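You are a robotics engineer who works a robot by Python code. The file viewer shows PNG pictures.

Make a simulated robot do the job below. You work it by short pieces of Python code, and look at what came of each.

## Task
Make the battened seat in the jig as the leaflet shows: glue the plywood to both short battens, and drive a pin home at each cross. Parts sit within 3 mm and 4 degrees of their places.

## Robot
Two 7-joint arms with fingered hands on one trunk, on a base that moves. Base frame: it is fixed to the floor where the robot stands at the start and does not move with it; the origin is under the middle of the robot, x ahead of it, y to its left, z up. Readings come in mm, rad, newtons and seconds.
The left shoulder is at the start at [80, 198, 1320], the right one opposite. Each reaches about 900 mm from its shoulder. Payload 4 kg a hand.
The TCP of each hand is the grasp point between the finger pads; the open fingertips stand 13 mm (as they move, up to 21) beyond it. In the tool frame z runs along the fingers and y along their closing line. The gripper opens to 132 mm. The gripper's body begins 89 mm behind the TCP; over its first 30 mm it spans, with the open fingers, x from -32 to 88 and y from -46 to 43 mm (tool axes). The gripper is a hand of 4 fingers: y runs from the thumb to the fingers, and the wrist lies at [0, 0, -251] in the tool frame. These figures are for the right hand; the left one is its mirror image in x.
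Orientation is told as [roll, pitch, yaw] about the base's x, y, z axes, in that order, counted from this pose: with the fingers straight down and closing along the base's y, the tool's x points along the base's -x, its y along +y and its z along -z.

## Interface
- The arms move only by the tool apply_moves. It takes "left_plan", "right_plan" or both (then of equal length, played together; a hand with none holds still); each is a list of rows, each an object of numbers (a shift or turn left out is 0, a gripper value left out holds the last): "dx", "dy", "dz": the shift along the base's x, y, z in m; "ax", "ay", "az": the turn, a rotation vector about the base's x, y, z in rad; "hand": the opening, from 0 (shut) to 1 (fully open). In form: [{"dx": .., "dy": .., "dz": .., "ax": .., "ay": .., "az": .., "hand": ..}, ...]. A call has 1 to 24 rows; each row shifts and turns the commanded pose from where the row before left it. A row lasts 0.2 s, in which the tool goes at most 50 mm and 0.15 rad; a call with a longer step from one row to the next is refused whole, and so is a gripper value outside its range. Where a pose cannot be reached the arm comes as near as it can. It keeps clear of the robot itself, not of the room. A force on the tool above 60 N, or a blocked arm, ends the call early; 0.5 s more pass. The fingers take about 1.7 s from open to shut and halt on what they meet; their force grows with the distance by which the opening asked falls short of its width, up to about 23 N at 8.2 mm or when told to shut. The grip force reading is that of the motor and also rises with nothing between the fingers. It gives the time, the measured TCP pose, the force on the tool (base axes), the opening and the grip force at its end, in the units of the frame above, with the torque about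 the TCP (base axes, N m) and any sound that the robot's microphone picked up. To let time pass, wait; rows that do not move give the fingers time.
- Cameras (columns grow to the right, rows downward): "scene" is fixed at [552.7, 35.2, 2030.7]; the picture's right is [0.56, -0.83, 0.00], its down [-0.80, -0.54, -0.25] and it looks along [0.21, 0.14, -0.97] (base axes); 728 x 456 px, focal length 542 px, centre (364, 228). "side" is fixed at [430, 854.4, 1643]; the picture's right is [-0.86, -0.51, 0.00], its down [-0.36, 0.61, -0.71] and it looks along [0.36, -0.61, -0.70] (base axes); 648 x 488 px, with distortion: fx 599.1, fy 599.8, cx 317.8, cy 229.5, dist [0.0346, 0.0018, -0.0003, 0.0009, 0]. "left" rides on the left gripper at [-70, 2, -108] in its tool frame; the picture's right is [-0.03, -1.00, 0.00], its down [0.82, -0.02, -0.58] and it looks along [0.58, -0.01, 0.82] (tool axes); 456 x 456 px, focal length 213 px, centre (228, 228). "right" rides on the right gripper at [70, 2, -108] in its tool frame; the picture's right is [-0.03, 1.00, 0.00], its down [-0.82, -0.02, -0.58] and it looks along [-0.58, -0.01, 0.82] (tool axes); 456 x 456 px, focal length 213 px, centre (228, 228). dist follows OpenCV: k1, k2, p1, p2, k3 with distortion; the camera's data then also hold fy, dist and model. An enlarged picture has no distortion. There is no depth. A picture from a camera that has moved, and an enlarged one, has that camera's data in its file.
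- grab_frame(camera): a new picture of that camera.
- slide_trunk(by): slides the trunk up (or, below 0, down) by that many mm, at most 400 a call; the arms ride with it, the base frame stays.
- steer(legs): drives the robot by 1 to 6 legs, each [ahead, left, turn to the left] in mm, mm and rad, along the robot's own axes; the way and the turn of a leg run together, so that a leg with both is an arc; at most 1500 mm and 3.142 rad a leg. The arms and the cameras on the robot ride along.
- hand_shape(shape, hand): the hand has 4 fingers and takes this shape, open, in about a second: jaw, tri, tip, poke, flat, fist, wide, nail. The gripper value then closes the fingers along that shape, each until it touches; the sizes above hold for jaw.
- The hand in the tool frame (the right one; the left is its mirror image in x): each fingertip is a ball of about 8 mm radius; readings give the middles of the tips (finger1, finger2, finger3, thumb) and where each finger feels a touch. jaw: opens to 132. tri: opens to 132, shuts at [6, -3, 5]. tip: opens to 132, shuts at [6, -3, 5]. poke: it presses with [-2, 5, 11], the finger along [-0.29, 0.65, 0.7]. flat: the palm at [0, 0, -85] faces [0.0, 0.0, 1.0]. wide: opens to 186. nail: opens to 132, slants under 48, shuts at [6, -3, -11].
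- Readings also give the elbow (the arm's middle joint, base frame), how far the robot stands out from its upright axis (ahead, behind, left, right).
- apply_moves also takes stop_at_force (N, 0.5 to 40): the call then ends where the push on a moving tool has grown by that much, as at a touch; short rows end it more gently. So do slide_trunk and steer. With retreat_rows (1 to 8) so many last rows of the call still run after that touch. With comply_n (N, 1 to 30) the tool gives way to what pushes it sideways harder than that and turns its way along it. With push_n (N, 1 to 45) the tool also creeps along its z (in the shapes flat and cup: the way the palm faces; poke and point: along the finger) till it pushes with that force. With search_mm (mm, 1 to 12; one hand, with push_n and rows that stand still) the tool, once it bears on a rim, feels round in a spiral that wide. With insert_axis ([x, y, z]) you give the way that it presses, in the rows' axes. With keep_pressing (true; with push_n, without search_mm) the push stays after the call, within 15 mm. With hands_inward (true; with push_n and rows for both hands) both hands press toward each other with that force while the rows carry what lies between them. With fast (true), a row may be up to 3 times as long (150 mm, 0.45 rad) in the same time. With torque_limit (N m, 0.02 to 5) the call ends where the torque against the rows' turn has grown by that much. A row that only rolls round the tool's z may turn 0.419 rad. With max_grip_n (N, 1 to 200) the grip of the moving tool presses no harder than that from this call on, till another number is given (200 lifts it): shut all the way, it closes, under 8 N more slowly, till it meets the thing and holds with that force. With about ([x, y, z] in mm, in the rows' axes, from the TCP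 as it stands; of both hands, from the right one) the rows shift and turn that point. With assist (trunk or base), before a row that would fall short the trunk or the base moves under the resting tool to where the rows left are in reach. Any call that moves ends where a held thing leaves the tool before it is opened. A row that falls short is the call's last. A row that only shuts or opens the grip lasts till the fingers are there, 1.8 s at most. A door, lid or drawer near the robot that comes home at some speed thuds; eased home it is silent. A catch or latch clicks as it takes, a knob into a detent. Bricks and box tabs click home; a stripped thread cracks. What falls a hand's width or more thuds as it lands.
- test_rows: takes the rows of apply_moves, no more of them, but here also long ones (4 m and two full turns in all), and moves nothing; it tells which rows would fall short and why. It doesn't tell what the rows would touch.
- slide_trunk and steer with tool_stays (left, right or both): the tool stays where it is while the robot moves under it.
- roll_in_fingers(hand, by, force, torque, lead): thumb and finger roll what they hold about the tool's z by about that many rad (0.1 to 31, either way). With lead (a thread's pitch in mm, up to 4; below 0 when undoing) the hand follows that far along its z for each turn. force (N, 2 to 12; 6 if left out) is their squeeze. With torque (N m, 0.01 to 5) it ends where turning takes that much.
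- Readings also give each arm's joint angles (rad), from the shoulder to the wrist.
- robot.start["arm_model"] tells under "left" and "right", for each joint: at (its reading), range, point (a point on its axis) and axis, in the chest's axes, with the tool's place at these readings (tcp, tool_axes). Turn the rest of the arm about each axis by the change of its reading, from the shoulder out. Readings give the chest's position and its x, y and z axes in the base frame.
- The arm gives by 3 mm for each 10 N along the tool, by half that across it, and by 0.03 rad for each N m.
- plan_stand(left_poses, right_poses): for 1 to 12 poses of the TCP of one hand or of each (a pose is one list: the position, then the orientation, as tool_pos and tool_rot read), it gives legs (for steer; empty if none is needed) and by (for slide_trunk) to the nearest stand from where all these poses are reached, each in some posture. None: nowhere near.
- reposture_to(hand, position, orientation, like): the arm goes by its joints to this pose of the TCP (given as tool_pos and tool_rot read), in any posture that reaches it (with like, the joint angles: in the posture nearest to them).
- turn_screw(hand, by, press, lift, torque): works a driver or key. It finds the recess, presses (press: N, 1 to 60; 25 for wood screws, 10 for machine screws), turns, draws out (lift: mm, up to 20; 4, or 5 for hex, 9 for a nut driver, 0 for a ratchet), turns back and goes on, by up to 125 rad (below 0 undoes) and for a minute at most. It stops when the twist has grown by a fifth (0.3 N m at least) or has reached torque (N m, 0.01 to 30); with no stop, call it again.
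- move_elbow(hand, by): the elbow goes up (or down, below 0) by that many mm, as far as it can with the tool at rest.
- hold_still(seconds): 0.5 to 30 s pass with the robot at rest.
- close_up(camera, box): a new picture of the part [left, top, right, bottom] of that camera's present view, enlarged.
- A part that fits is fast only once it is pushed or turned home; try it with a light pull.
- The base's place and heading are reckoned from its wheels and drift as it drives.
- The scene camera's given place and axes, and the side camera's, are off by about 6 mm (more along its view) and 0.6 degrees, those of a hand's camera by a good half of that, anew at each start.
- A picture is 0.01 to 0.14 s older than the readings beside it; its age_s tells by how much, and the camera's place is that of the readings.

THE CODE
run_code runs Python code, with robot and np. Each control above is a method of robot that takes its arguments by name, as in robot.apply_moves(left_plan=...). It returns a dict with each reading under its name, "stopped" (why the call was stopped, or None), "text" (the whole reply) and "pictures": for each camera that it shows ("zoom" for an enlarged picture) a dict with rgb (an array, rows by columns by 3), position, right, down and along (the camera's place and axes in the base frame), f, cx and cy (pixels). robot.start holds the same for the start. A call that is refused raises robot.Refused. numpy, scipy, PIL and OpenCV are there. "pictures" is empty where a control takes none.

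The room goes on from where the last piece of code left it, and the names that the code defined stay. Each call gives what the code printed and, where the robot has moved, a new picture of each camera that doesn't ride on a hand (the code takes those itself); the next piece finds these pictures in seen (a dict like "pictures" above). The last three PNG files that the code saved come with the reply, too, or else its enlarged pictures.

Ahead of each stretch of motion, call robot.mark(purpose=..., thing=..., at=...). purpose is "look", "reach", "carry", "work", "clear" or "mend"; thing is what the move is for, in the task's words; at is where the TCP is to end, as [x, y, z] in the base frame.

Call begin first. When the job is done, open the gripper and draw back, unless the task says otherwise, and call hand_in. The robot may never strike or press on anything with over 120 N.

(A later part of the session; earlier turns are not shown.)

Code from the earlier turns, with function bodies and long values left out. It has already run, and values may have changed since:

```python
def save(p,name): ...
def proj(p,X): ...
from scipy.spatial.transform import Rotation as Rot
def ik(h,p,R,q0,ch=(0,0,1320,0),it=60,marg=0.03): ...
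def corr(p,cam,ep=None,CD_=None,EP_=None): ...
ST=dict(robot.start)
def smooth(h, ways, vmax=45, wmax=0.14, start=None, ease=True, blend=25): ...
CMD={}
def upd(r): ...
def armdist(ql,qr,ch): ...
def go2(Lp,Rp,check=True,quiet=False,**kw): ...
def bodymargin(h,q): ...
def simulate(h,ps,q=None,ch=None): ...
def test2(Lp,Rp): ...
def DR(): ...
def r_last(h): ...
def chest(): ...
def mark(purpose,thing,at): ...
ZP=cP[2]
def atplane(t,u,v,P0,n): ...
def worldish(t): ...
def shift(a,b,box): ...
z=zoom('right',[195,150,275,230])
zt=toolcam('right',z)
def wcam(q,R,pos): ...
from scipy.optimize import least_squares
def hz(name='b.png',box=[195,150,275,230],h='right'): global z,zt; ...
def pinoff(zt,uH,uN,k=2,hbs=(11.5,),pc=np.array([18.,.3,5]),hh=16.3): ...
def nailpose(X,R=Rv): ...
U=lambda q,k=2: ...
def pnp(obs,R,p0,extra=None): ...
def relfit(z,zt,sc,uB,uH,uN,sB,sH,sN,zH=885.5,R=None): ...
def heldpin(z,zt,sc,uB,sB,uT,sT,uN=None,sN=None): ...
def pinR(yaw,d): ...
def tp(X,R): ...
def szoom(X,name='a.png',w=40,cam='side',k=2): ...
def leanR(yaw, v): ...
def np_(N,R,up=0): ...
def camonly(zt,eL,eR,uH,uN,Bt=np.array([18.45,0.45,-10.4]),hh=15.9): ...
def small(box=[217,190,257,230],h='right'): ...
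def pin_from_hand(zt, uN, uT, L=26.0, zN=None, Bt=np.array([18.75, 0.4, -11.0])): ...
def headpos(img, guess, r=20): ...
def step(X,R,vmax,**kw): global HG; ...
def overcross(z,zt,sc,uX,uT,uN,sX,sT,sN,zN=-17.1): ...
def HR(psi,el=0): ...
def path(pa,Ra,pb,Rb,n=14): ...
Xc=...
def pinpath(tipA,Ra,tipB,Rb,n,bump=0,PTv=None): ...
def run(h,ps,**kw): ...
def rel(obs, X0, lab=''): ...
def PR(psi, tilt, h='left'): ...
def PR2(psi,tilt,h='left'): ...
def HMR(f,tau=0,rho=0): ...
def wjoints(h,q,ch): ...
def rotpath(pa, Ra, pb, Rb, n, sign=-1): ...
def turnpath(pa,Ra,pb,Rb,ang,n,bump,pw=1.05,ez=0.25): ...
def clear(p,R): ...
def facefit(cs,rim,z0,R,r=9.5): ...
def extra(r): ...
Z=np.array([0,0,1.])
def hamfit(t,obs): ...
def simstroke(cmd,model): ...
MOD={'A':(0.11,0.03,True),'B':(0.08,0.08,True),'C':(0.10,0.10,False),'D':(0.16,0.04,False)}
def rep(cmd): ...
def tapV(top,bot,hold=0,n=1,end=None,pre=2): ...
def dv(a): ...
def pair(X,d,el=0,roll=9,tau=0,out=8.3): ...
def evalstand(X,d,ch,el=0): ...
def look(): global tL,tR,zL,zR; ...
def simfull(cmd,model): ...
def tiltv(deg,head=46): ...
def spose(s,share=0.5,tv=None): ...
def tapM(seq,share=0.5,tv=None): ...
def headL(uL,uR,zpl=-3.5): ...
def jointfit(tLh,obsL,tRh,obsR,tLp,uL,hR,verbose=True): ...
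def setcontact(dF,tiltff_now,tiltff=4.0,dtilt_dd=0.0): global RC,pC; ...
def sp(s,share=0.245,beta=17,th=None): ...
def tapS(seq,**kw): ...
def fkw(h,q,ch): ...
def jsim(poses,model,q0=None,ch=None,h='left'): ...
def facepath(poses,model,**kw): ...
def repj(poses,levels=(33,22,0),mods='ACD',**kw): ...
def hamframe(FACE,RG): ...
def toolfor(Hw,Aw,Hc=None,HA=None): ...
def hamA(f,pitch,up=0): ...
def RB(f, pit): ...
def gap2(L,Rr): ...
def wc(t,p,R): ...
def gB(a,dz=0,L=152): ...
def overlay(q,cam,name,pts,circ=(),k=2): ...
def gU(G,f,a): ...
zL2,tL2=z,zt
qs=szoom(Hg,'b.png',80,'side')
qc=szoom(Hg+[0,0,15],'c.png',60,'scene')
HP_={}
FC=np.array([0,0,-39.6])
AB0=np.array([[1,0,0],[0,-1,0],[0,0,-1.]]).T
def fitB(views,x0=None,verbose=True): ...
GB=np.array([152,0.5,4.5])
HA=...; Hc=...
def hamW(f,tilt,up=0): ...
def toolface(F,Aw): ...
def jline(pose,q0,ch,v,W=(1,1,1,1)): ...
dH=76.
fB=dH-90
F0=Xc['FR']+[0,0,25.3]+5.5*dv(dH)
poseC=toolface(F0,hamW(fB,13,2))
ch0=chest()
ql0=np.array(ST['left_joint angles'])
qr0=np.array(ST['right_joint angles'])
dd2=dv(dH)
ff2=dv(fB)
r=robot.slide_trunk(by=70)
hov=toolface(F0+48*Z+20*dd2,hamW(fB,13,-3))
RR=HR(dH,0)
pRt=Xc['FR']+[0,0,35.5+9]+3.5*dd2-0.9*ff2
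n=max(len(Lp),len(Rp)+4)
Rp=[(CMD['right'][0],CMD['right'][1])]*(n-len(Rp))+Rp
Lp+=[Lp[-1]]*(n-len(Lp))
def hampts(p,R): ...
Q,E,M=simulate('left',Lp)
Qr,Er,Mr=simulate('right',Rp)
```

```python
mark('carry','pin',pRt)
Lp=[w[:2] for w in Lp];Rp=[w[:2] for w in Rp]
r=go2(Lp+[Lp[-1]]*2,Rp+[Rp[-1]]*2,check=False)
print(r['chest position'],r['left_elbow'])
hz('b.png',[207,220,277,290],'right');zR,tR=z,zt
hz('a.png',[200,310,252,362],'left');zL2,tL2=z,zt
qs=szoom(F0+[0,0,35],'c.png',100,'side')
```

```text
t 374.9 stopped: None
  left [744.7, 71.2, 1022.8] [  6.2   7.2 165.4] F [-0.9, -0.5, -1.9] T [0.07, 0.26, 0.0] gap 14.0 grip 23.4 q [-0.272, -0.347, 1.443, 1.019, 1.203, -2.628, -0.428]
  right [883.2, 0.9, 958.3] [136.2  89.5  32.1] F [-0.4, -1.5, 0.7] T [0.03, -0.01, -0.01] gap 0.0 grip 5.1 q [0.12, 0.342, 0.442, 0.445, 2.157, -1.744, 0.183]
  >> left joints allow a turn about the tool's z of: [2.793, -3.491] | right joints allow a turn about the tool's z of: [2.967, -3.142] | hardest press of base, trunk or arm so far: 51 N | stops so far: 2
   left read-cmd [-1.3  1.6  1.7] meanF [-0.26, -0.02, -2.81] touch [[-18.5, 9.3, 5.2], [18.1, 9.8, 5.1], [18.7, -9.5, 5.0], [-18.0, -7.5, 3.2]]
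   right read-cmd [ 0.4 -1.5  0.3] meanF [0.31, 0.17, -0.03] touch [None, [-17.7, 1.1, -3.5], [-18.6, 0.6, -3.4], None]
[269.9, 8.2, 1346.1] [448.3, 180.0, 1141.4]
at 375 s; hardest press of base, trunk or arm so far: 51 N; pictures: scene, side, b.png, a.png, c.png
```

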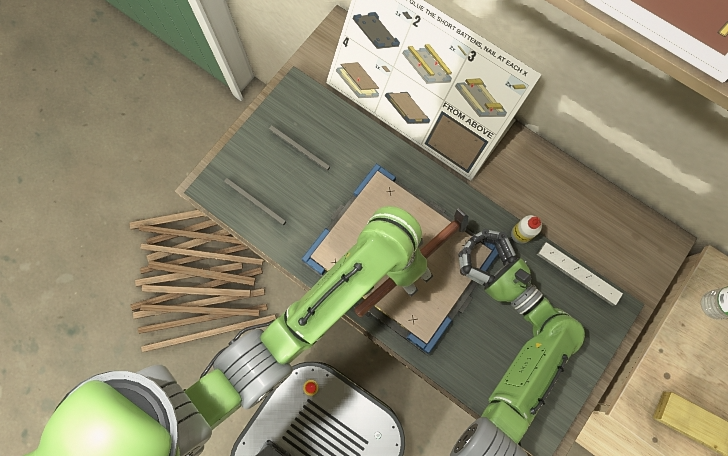

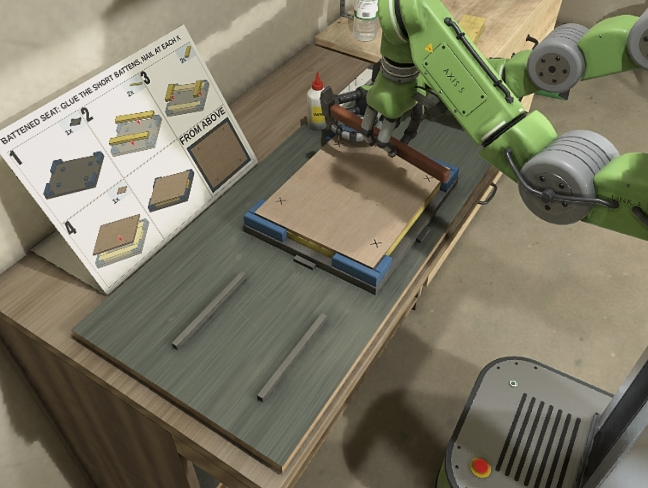

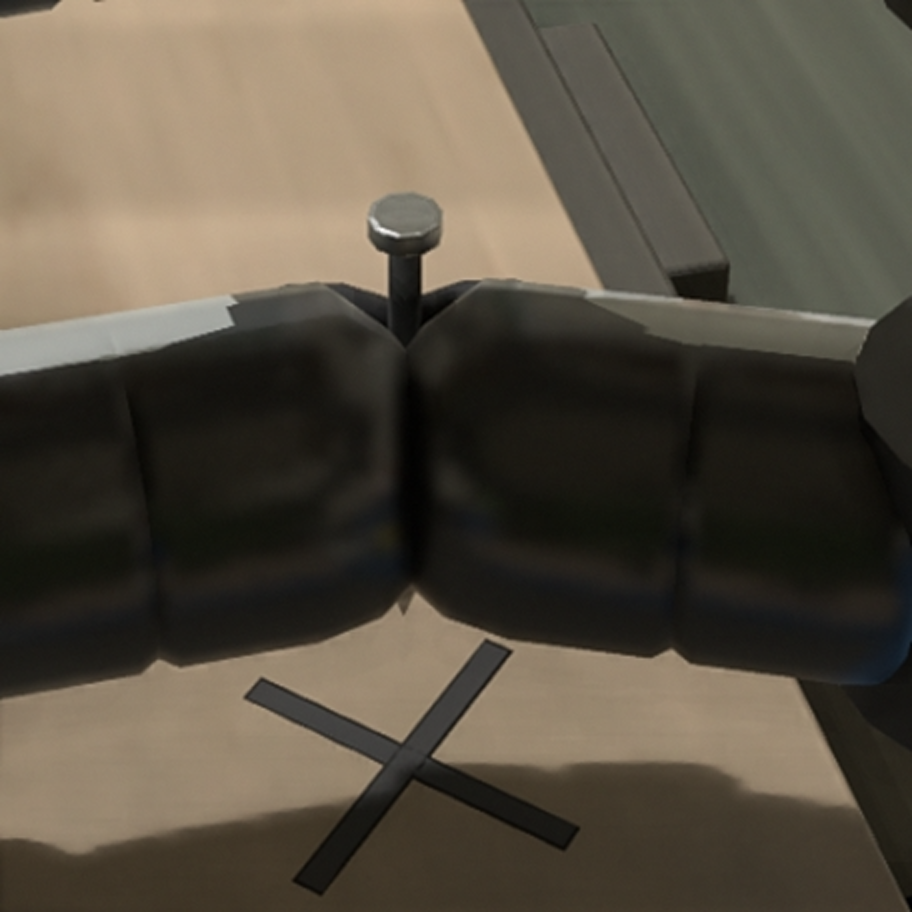

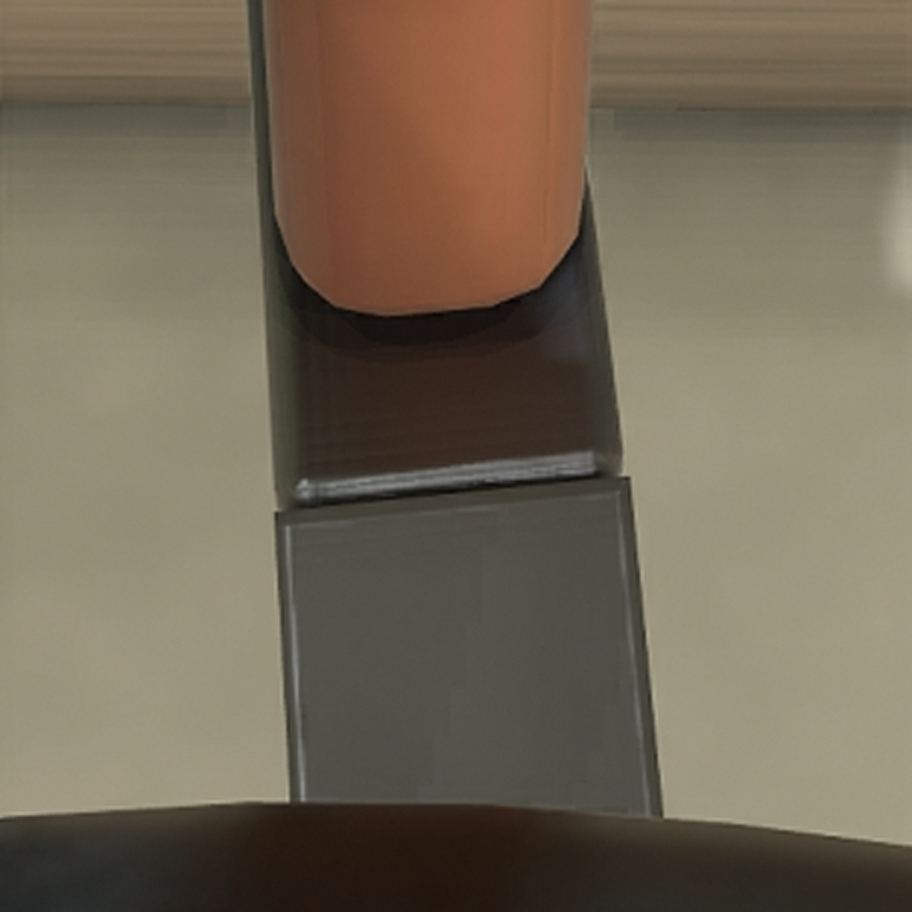

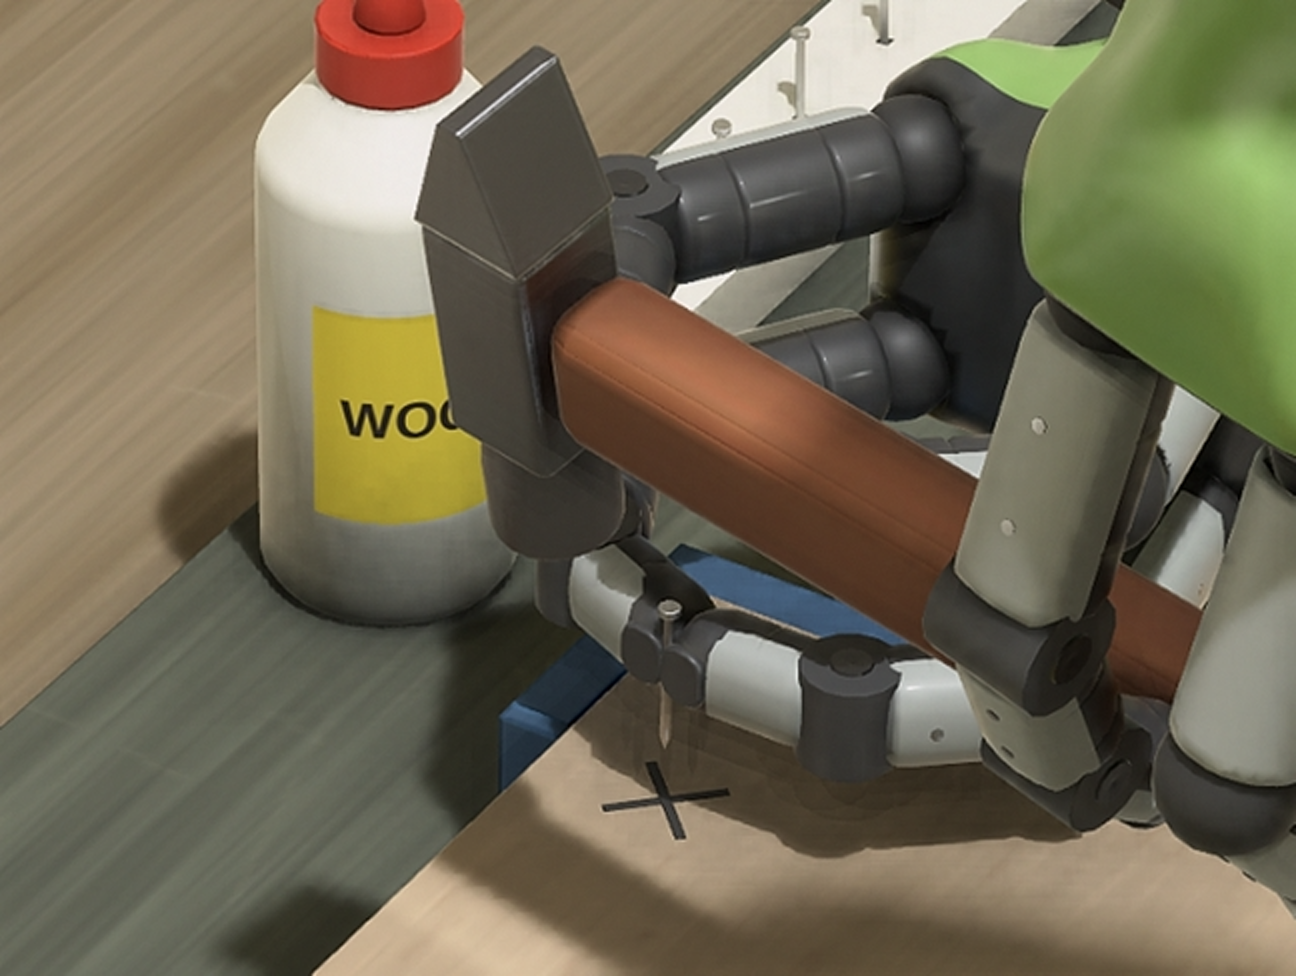

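```python
pr_,RR=CMD['right']
cR=wc(tR,pr_,RR);cS=corr(qs,'side')
tip=rel([(cR,(412,765),(403,613)),(cS,(666,800),(665,749))],Xc['FR'],'tip')
hd=rel([(cR,(412,765),(405,214)),(cS,(666,800),(670,607))],Xc['FR'],'head')
B=np.array([ff2,dd2,Z]);print(B@tip,B@hd)
print('tip in tool',atplane(tR,403/2,613/2,[0,0,-3.5],[0,0,1]).round(1),'head',atplane(tR,405/2,214/2,[0,0,-3.5],[0,0,1]).round(1),'cross',atplane(tR,412/2,765/2,[-45,0,0],[1,0,0]).round(1))
```

```text
tip rel [-0.13  1.08 10.4 ] res [0.01, 0.01]
head rel [-0.04  0.75 36.49] res [0.09, 0.09]
[-0.3910003   1.01228471 10.39785445] [-0.22012083  0.71417287 36.49147674]
tip in tool [-35.    0.8  -3.5] head [-9.1  1.  -3.5] cross [-45.    1.1  -4.9]
at 375 s; hardest press of base, trunk or arm so far: 51 N; pictures: none, as the robot has not moved
```

```python
Hc,HA,offL,offR=fitB([('left',tL2,dict(bhr=(275,513),bhl=(629,477))),
 ('side',qs,dict(tol=(438,125),thl=(463,139),tor=(533,46),thr=(556,56),bol=(415,217),bhl=(516,279),bhr=(612,200)))])
F0=Xc['FR']+[0,0,25.3]+5.5*dd2
tgL=toolface(F0+16*Z+6.5*dd2-offL,hamW(fB,13,0.3))
pl,Rl=CMD['left'];pr_,RR=CMD['right']
tgR=pr_-1.2*dd2+0.3*ff2-[0,0,12.3]
mark('carry','pin',tgR)
Rp=[(pr_+(tgR-pr_)*np.array([a,a,b]),RR) for a,b in((.6,.3),(1,.6),(1,.85),(1,1))]+[(tgR,RR)]*4
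Lp=[w[:2] for w in smooth('left',[tgL],vmax=9)];print(len(Lp))
r=go2(Lp+[Lp[-1]]*3,Rp,check=False)
hz('b.png',[207,215,267,275],'right');zR,tR=z,zt
hz('c.png',[170,10,290,130],'right');zR3,tR3=z,zt
hz('a.png',[200,310,252,362],'left');zL2,tL2=z,zt
save(np.hstack([U(zR),U(zR3)]),'b.png')
qs=szoom(F0+[0,0,30],'c.png',90,'side')
```

```text
rot [-6.  -4.4 -1.3] head [145.9  -1.9  16.3] face [142.9   2.2  55.5] offL [ 0.   2.5 -2.9] offR [0. 0. 0.] res 9.3
4
t 376.5 stopped: None
  left [745.7, 54.2, 1001.9] [  7.    4.3 165.3] F [-0.5, 1.0, -2.5] T [0.1, 0.28, 0.04] gap 13.0 grip 23.2 q [-0.302, -0.278, 1.386, 0.946, 1.192, -2.595, -0.419]
  right [884.9, 0.8, 947.9] [129.4  89.4  25.1] F [0.3, -0.5, 3.6] T [0.01, 0.01, -0.01] gap 0.0 grip 5.7 q [0.124, 0.407, 0.37, 0.403, 2.166, -1.751, 0.134]
  >> left joints allow a turn about the tool's z of: [2.793, -3.491] | right joints allow a turn about the tool's z of: [2.967, -3.142] | hardest press of base, trunk or arm so far: 51 N | stops so far: 2
   left read-cmd [-0.5  0.5 -0. ] meanF [-0.06, 0.16, -2.76] touch [[-19.2, 9.8, 5.0], [17.3, 8.9, 4.7], [18.8, -9.3, 4.4], [-18.5, -7.7, 4.3]]
   right read-cmd [ 2.1 -0.4  2.2] meanF [-0.48, -0.06, 3.63] touch [None, [-17.7, 1.1, -4.4], [-18.5, -0.2, -4.3], None]
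at 377 s; hardest press of base, trunk or arm so far: 51 N; pictures: scene, side, a.png, b.png, c.png
```

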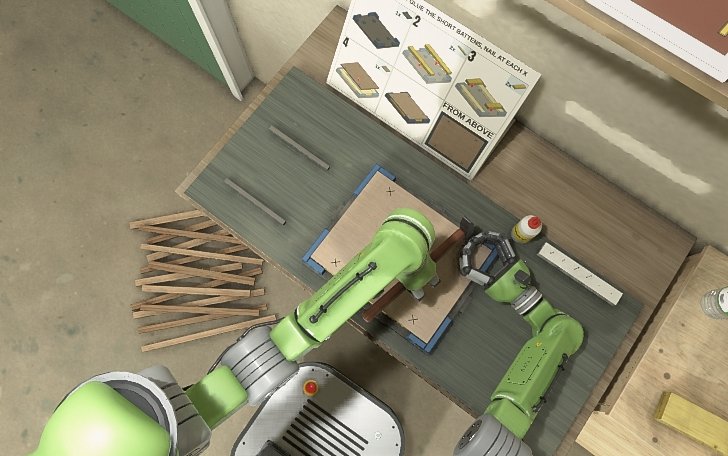

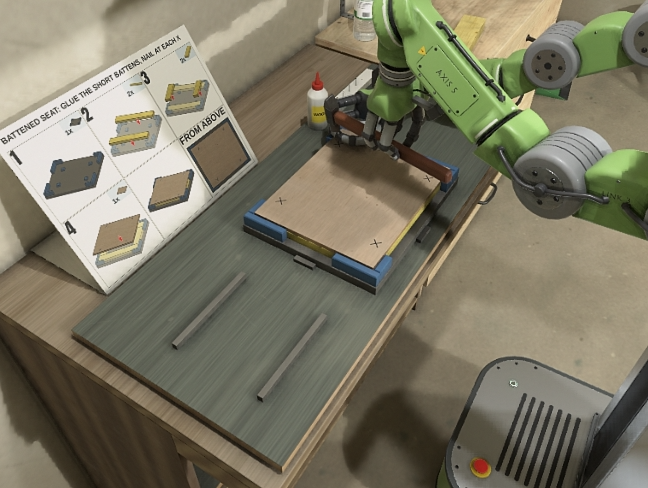

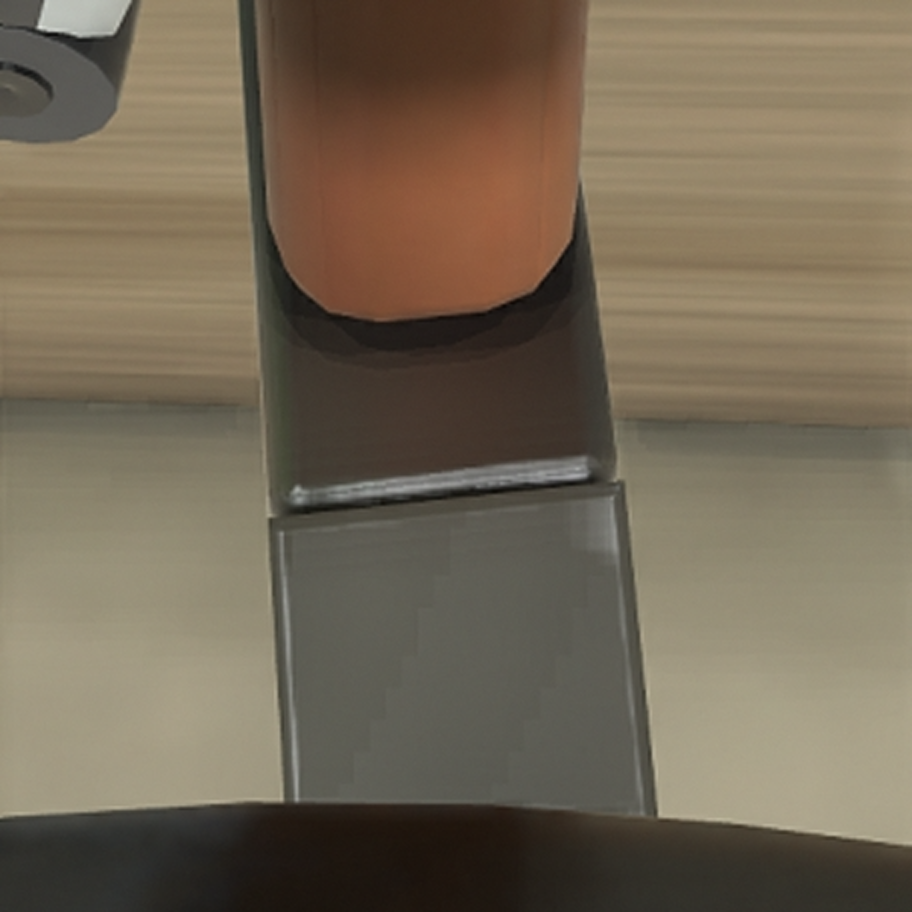

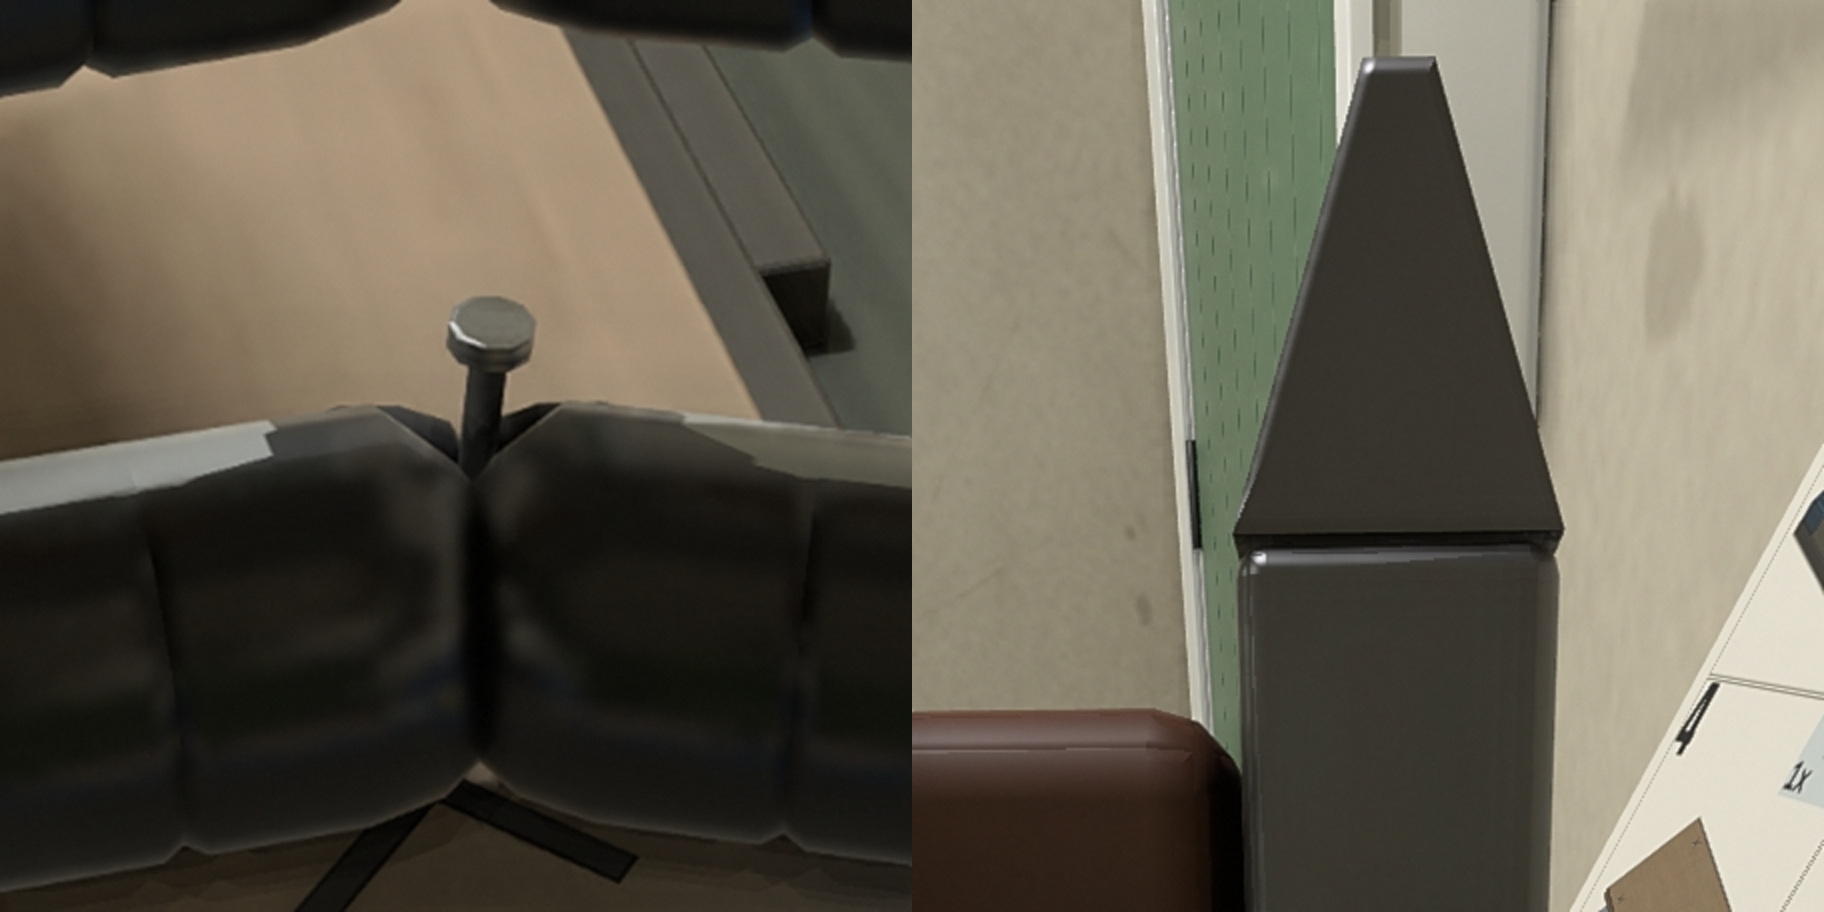

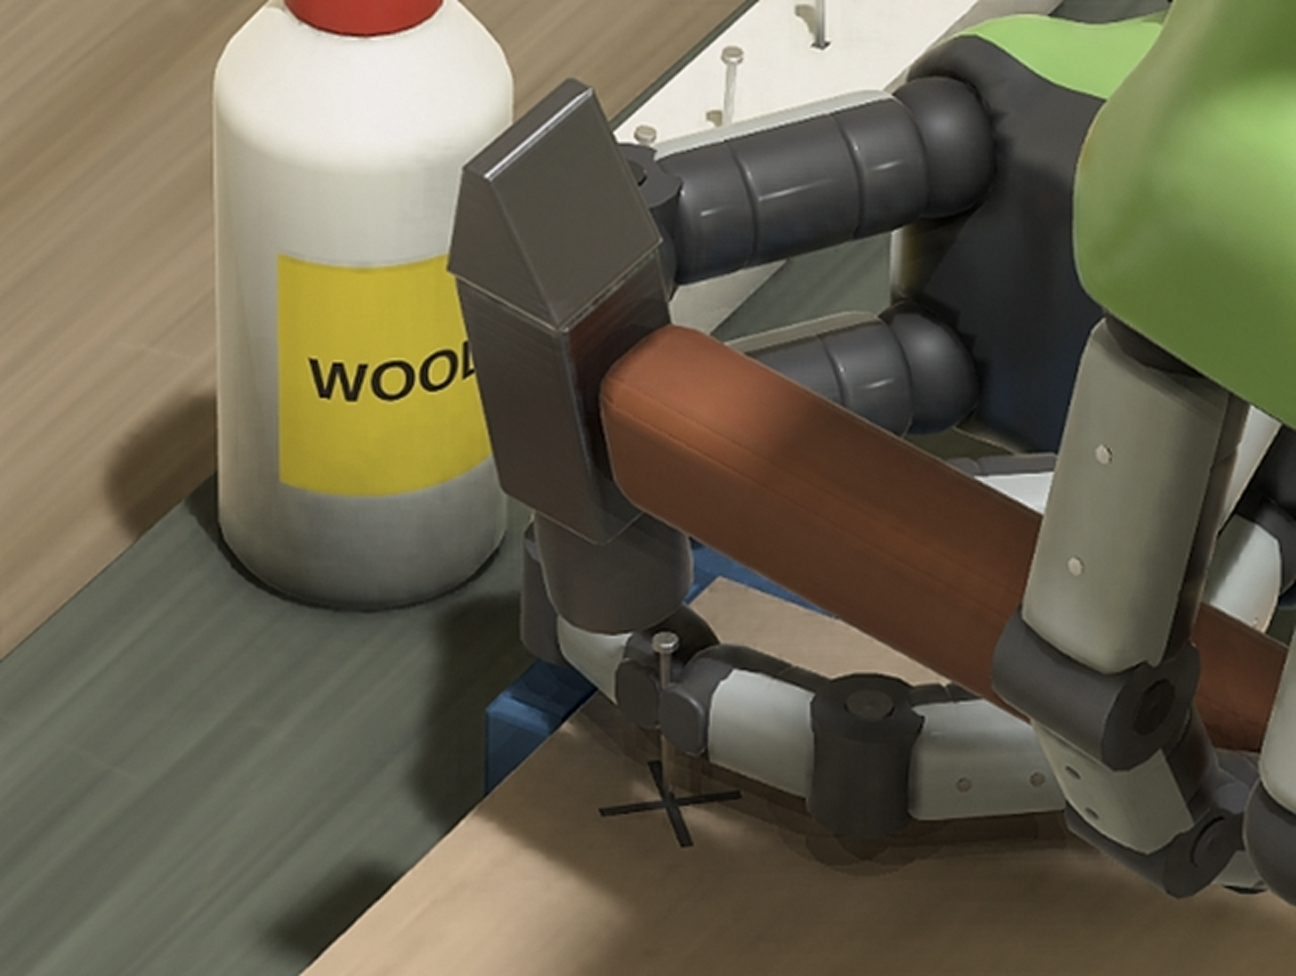

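```python
def fitB(views,pin=None,verbose=True):
    """pin=(head in the right tool frame, side pic, pixel)"""
    pl,Rl=CMD['left'];pr_,Rr=CMD['right']
    def inT(x,P): return x[3:6]+Rot.from_rotvec(x[:3]).apply(AB0@P)
    cams=[(k,corr(q,k) if k in('side','scene') else q,o) for k,q,o in views]
    cp=None if pin is None else corr(pin[1],'side')
    def f(x):
        e=[]
        for k,c,o in cams:
            for n,uv in o.items():
                P=inT(x,HP_[n])
                if k!='left': P=pl+x[6:9]+Rl@P
                if k=='right': P=Rot.from_rotvec(x[12:15]).apply(Rr.T@(P-pr_-x[9:12]))
                e+=list((np.array(proj(c,P))*2-uv)/(5 if k=='right' else 3))
        if pin is not None: e+=list((np.array(proj(cp,pr_+x[9:12]+Rr@pin[0]))*2-pin[2])/2)
        A=Rot.from_rotvec(x[:3]).apply(AB0[:,0]);g=x[3:6]-A*x[3]/A[0]
        return np.r_[e,x[6:9]/2,x[9:12]/2,x[12:15]/0.01,(g[1]-GB[1])/1.0,(g[2]-GB[2])/1.5,(x[3]-GB[0])/2]
    s=least_squares(f,np.r_[0,0,0,148,0,8,np.zeros(9)]);x=s.x
    A=Rot.from_rotvec(x[:3]).as_matrix()@AB0;Fw=pl+x[6:9]+Rl@(x[3:6]+A@FC);Aw=Rl@A
    d=None if pin is None else Fw-(pr_+x[9:12]+Rr@pin[0])
    if verbose:
        print('rot',np.degrees(x[:3]).round(1),'head',x[3:6].round(1),'offL',x[6:9].round(1),'offR',x[9:12].round(1),'res',np.abs(s.fun[:-12]).max().round(1))
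        B=np.array([ff2,dd2,Z]);print('face',Fw.round(1),'face-head (ff,dd,z)',None if d is None else (B@d).round(1),'lean ff,dd',np.degrees(np.arctan((B@Aw[:,2])[:2]/Aw[2,2])).round(1))
    return x[3:6],A,x[6:9],d
GB=np.array([146,0.5,4.5])
hR=atplane(tR,491/2,326/2,[0,0,-3.5],[0,0,1]);print(hR)
Hc,HA,offL,dfh=fitB([('left',tL2,dict(bhr=(269,518),bhl=(623,481))),
 ('side',qs,dict(tol=(464,167),thl=(489,181),tor=(570,78),thr=(592,89),bol=(447,269),bhl=(560,331),bhr=(662,243))),
 ('right',tR3,dict(bhr=(322,530),bor=(651,528),thr=(452,58),tor=(524,56)))],pin=(hR,qs,(665,640)))
```

```text
[-9.14950032  1.7556435  -3.5       ]
rot [-6.2 -4.4 -1. ] head [143.6  -1.4  14.9] offL [ 1.6  2.  -2.5] offR [ 0.9 -0.1  2.6] res 2.4
face [882.2   6.8 956.5] face-head (ff,dd,z) [-2.8 12.4 17.4] lean ff,dd [ 0.4 13.2]
at 377 s; hardest press of base, trunk or arm so far: 51 N; pictures: none, as the robot has not moved
```

```python
def Ft(): return Hc+HA@FC
def mkstroke(Fc,Aw,seq,beta,n=None,shift=np.zeros(3)):
    n=dd2 if n is None else n
    pose=toolface(Fc+shift,Aw);ch=chest()
    q,dq,e=jline(pose,np.array(ST['left_joint angles']),ch,Z+np.tan(np.radians(beta))*n)
    assert e<0.5
    return [fkw('left',q+s*dq,ch) for s in seq],q,dq
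def cross(poses,Fc,levels=(33,22,0),mods='ACD',q0=None,verbose=True):
    B=np.array([ff2,dd2,Z]);res={}
    for m in mods:
        out,Q=jsim(poses,MOD[m],q0=q0);P=np.array([B@(p+R@Ft()-Fc) for p,R in out]);kb=P[:,2].argmin();s=m
        for L in levels:
            k=np.argmax(P[:,2]<=L)
            if P[k,2]<=L:
                s+=f' | z={L}: ff {P[k,0]:.1f} dd {P[k,1]:.1f}'+(f' v {((P[k]-P[k-1])/2).round(2)}' if L==0 else '')
                if L==0: res[m]=P[k]
        if verbose: print(s,'| bottom',P[kb].round(1))
    return res,Q
pl,Rl=CMD['left'];Fnow=pl+Rl@Ft()
Fc=Fnow+(0.5)*ff2+(6.3-12.4)*dd2+(-1.0-17.4)*Z
AwC=hamW(fB,13,2.0)
ps,q,dq=mkstroke(Fc,AwC,[90,-104,94,60],16);print(q.round(2),dq.round(4))
res,Q=cross(ps,Fc);print(Q.round(2),[round(bodymargin('left',x)) for x in Q])
print([(round(np.linalg.norm(a[0]-b[0]),1),round(Rot.from_matrix(a[1].T@b[1]).magnitude(),2)) for a,b in zip(ps,ps[1:])])
print([round((p+R@(Hc-267*HA[:,0]))[2]-ZP-10) for p,R in ps])
```

```text
[-0.32 -0.23  1.32  0.92  1.16 -2.56 -0.43] [ 0.0005 -0.0026  0.0029  0.0015  0.      0.      0.    ]
A | z=33: ff -2.1 dd 7.7 | z=22: ff -1.7 dd 4.8 | z=0: ff -1.2 dd -1.6 v [ 0.01 -0.21 -0.74] | bottom [ -2.2 -10.2 -30.4]
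C | z=33: ff -1.6 dd 8.0 | z=22: ff -1.1 dd 5.0 | z=0: ff -0.7 dd -1.3 v [-0.   -0.13 -0.44] | bottom [ -1.9  -5.8 -15.1]
D | z=33: ff -1.7 dd 8.1 | z=22: ff -1.1 dd 5.0 | z=0: ff -0.6 dd -1.1 v [ 0.   -0.16 -0.56] | bottom [ -1.4  -5.  -12.8]
[[-0.27 -0.43  1.53  1.1   1.21 -2.62 -0.38]
 [-0.33 -0.24  1.35  0.89  1.17 -2.58 -0.41]
 [-0.37  0.02  1.08  0.68  1.11 -2.5  -0.48]
 [-0.33 -0.25  1.37  0.89  1.17 -2.58 -0.42]
 [-0.27 -0.45  1.56  1.1   1.19 -2.6  -0.4 ]
 [-0.28 -0.41  1.52  1.06  1.18 -2.59 -0.41]
 [-0.29 -0.37  1.48  1.02  1.17 -2.58 -0.42]] [43, 72, 112, 70, 41, 46, 51]
[(np.float64(145.9), 0.38), (np.float64(149.5), 0.39), (np.float64(30.2), 0.07)]
[116, 22, 119, 98]
at 377 s; hardest press of base, trunk or arm so far: 51 N; pictures: none, as the robot has not moved
```

```python
seq=[88,-108,89,60,32,20,20,20]
ps,q,dq=mkstroke(Fc,AwC,seq,16,shift=0.7*ff2+1.2*dd2)
res,Q=cross(ps[:4],Fc)
up,_,_=mkstroke(Fc,AwC,[40,68,88,88,88],16,shift=0.7*ff2+1.2*dd2)
pr_,RR=CMD['right']
mark('work','pin',toolface(Fc,AwC)[0])
r=go2(up,[(pr_-1.8*ff2,RR)]*5,check=False)
hz('b.png',[207,215,267,275],'right');zR,tR=z,zt
hz('a.png',[200,310,252,362],'left')
```

```text
A | z=33: ff -1.5 dd 9.0 | z=22: ff -1.0 dd 5.7 | z=0: ff -0.6 dd -0.4 v [ 0.01 -0.22 -0.77] | bottom [ -1.8 -10.  -33.7]
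C | z=33: ff -1.0 dd 9.2 | z=22: ff -0.5 dd 6.2 | z=0: ff -0.0 dd -0.2 v [-0.   -0.14 -0.5 ] | bottom [ -1.4  -5.6 -18.5]
D | z=33: ff -1.1 dd 9.3 | z=22: ff -0.5 dd 6.2 | z=0: ff 0.1 dd -0.1 v [ 0.01 -0.17 -0.61] | bottom [ -0.9  -4.8 -16. ]
t 378.5 stopped: None
  left [739.9, 70.5, 1058.2] [  7.3  12.1 168.3] F [-0.2, -0.1, -2.5] T [0.06, 0.3, -0.03] gap 13.1 grip 23.1 q [-0.276, -0.445, 1.546, 1.1, 1.197, -2.611, -0.384]
  right [882.4, -0.4, 948.5] [132.   89.4  28. ] F [-1.0, 0.8, 3.3] T [-0.04, 0.04, -0.02] gap 0.0 grip 5.5 q [0.124, 0.394, 0.377, 0.408, 2.166, -1.749, 0.136]
  >> left joints allow a turn about the tool's z of: [2.793, -3.491] | right joints allow a turn about the tool's z of: [2.967, -3.142] | hardest press of base, trunk or arm so far: 51 N | stops so far: 2
   left read-cmd [-0.5  1.8  0.2] meanF [-0.16, -0.09, -2.48] touch [[-18.8, 9.9, 4.6], [18.2, 9.2, 5.1], [18.8, -8.8, 4.0], [-18.8, -8.8, 4.4]]
   right read-cmd [ 1.3 -2.   2.8] meanF [-0.23, 0.34, 3.34] touch [None, [-19.3, 1.4, -3.9], [-18.0, -1.0, -3.8], None]
at 379 s; hardest press of base, trunk or arm so far: 51 N; pictures: scene, side, b.png, a.png
```

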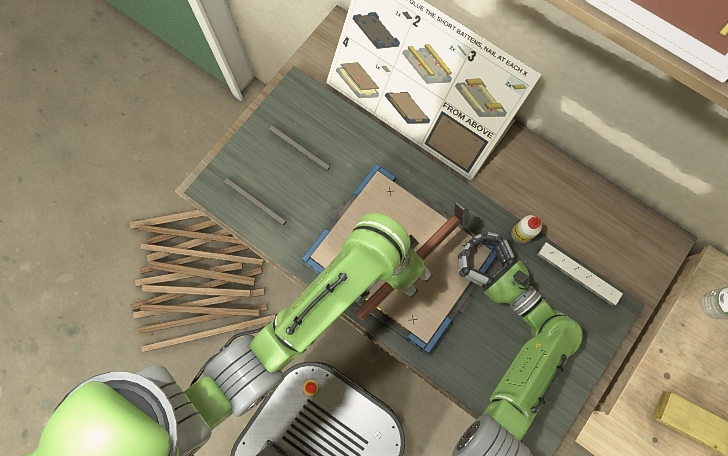

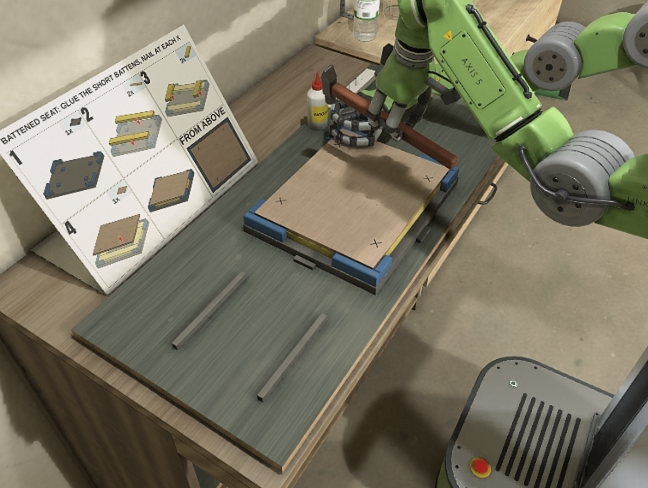

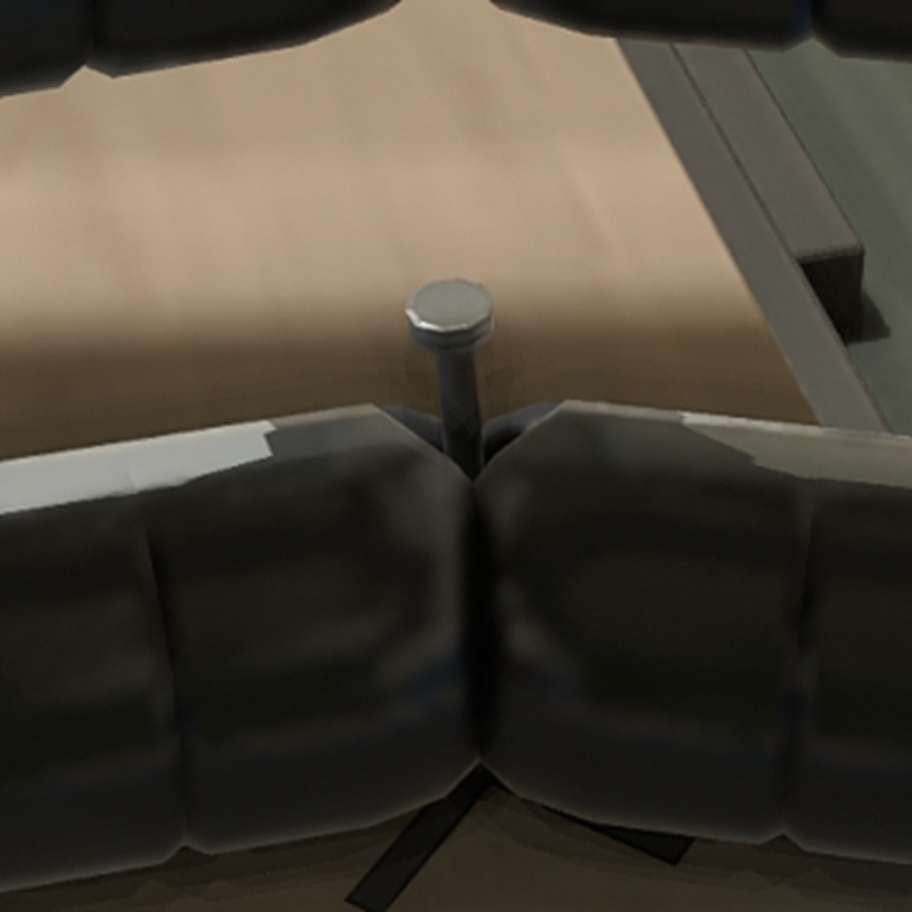

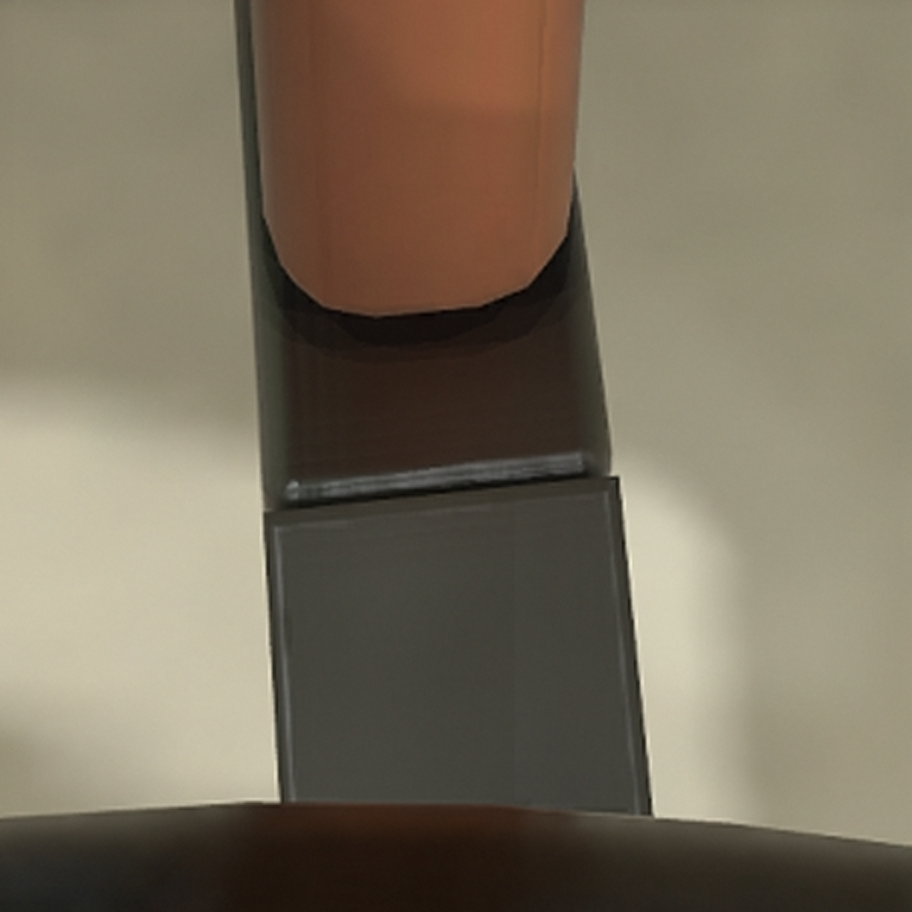

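```python
Fc=Fc-1.9*ff2-0.3*dd2
ps,q,dq=mkstroke(Fc,AwC,[88,-108,89,60,32,22,22,22],16,shift=0.7*ff2+1.2*dd2)
r=run('left',ps,fast=True)
print('right',r['right_tool_pos'],r['right_mean force'],r.get('right_touch'),extra(r))
hz('b.png',[207,215,267,275],'right');zR,tR=z,zt
hz('a.png',[200,310,252,362],'left');zL2,tL2=z,zt
qs=szoom(F0+[0,0,30],'c.png',90,'side')
```

```text
t 380.9 stopped: None
  left [745.2, 53.9, 1004.9] [  7.2   4.7 166.1] F [0.5, -0.2, -3.5] T [0.05, 0.23, -0.02] gap 14.2 grip 23.1 q [-0.305, -0.314, 1.44, 0.922, 1.152, -2.548, -0.443]
  >> left joints allow a turn about the tool's z of: [2.793, -3.491] | hardest press of base, trunk or arm so far: 51 N | stops so far: 2
 tips [[-17.5, 12.8, 3.7], [18.2, 11.2, 2.7], [18.1, -16.2, 5.2], [-18.4, -13.9, 5.1]] touch [[-18.8, 9.4, 3.9], [18.4, 6.9, 4.5], [19.1, -10.2, 5.5], [-18.1, -9.2, 5.1]] meanF [0.01, 0.25, -2.43]
right [882.4, -0.4, 946.2] [-0.28, 0.24, 0.26] [None, [-15.8, 1.1, -4.1], [-21.3, -0.3, -3.6], None] ['t: 380.9', 'hardest press of base, trunk or arm so far: 51 N', 'stops so far: 2']
at 381 s; hardest press of base, trunk or arm so far: 51 N; pictures: scene, side, b.png, a.png, c.png
```

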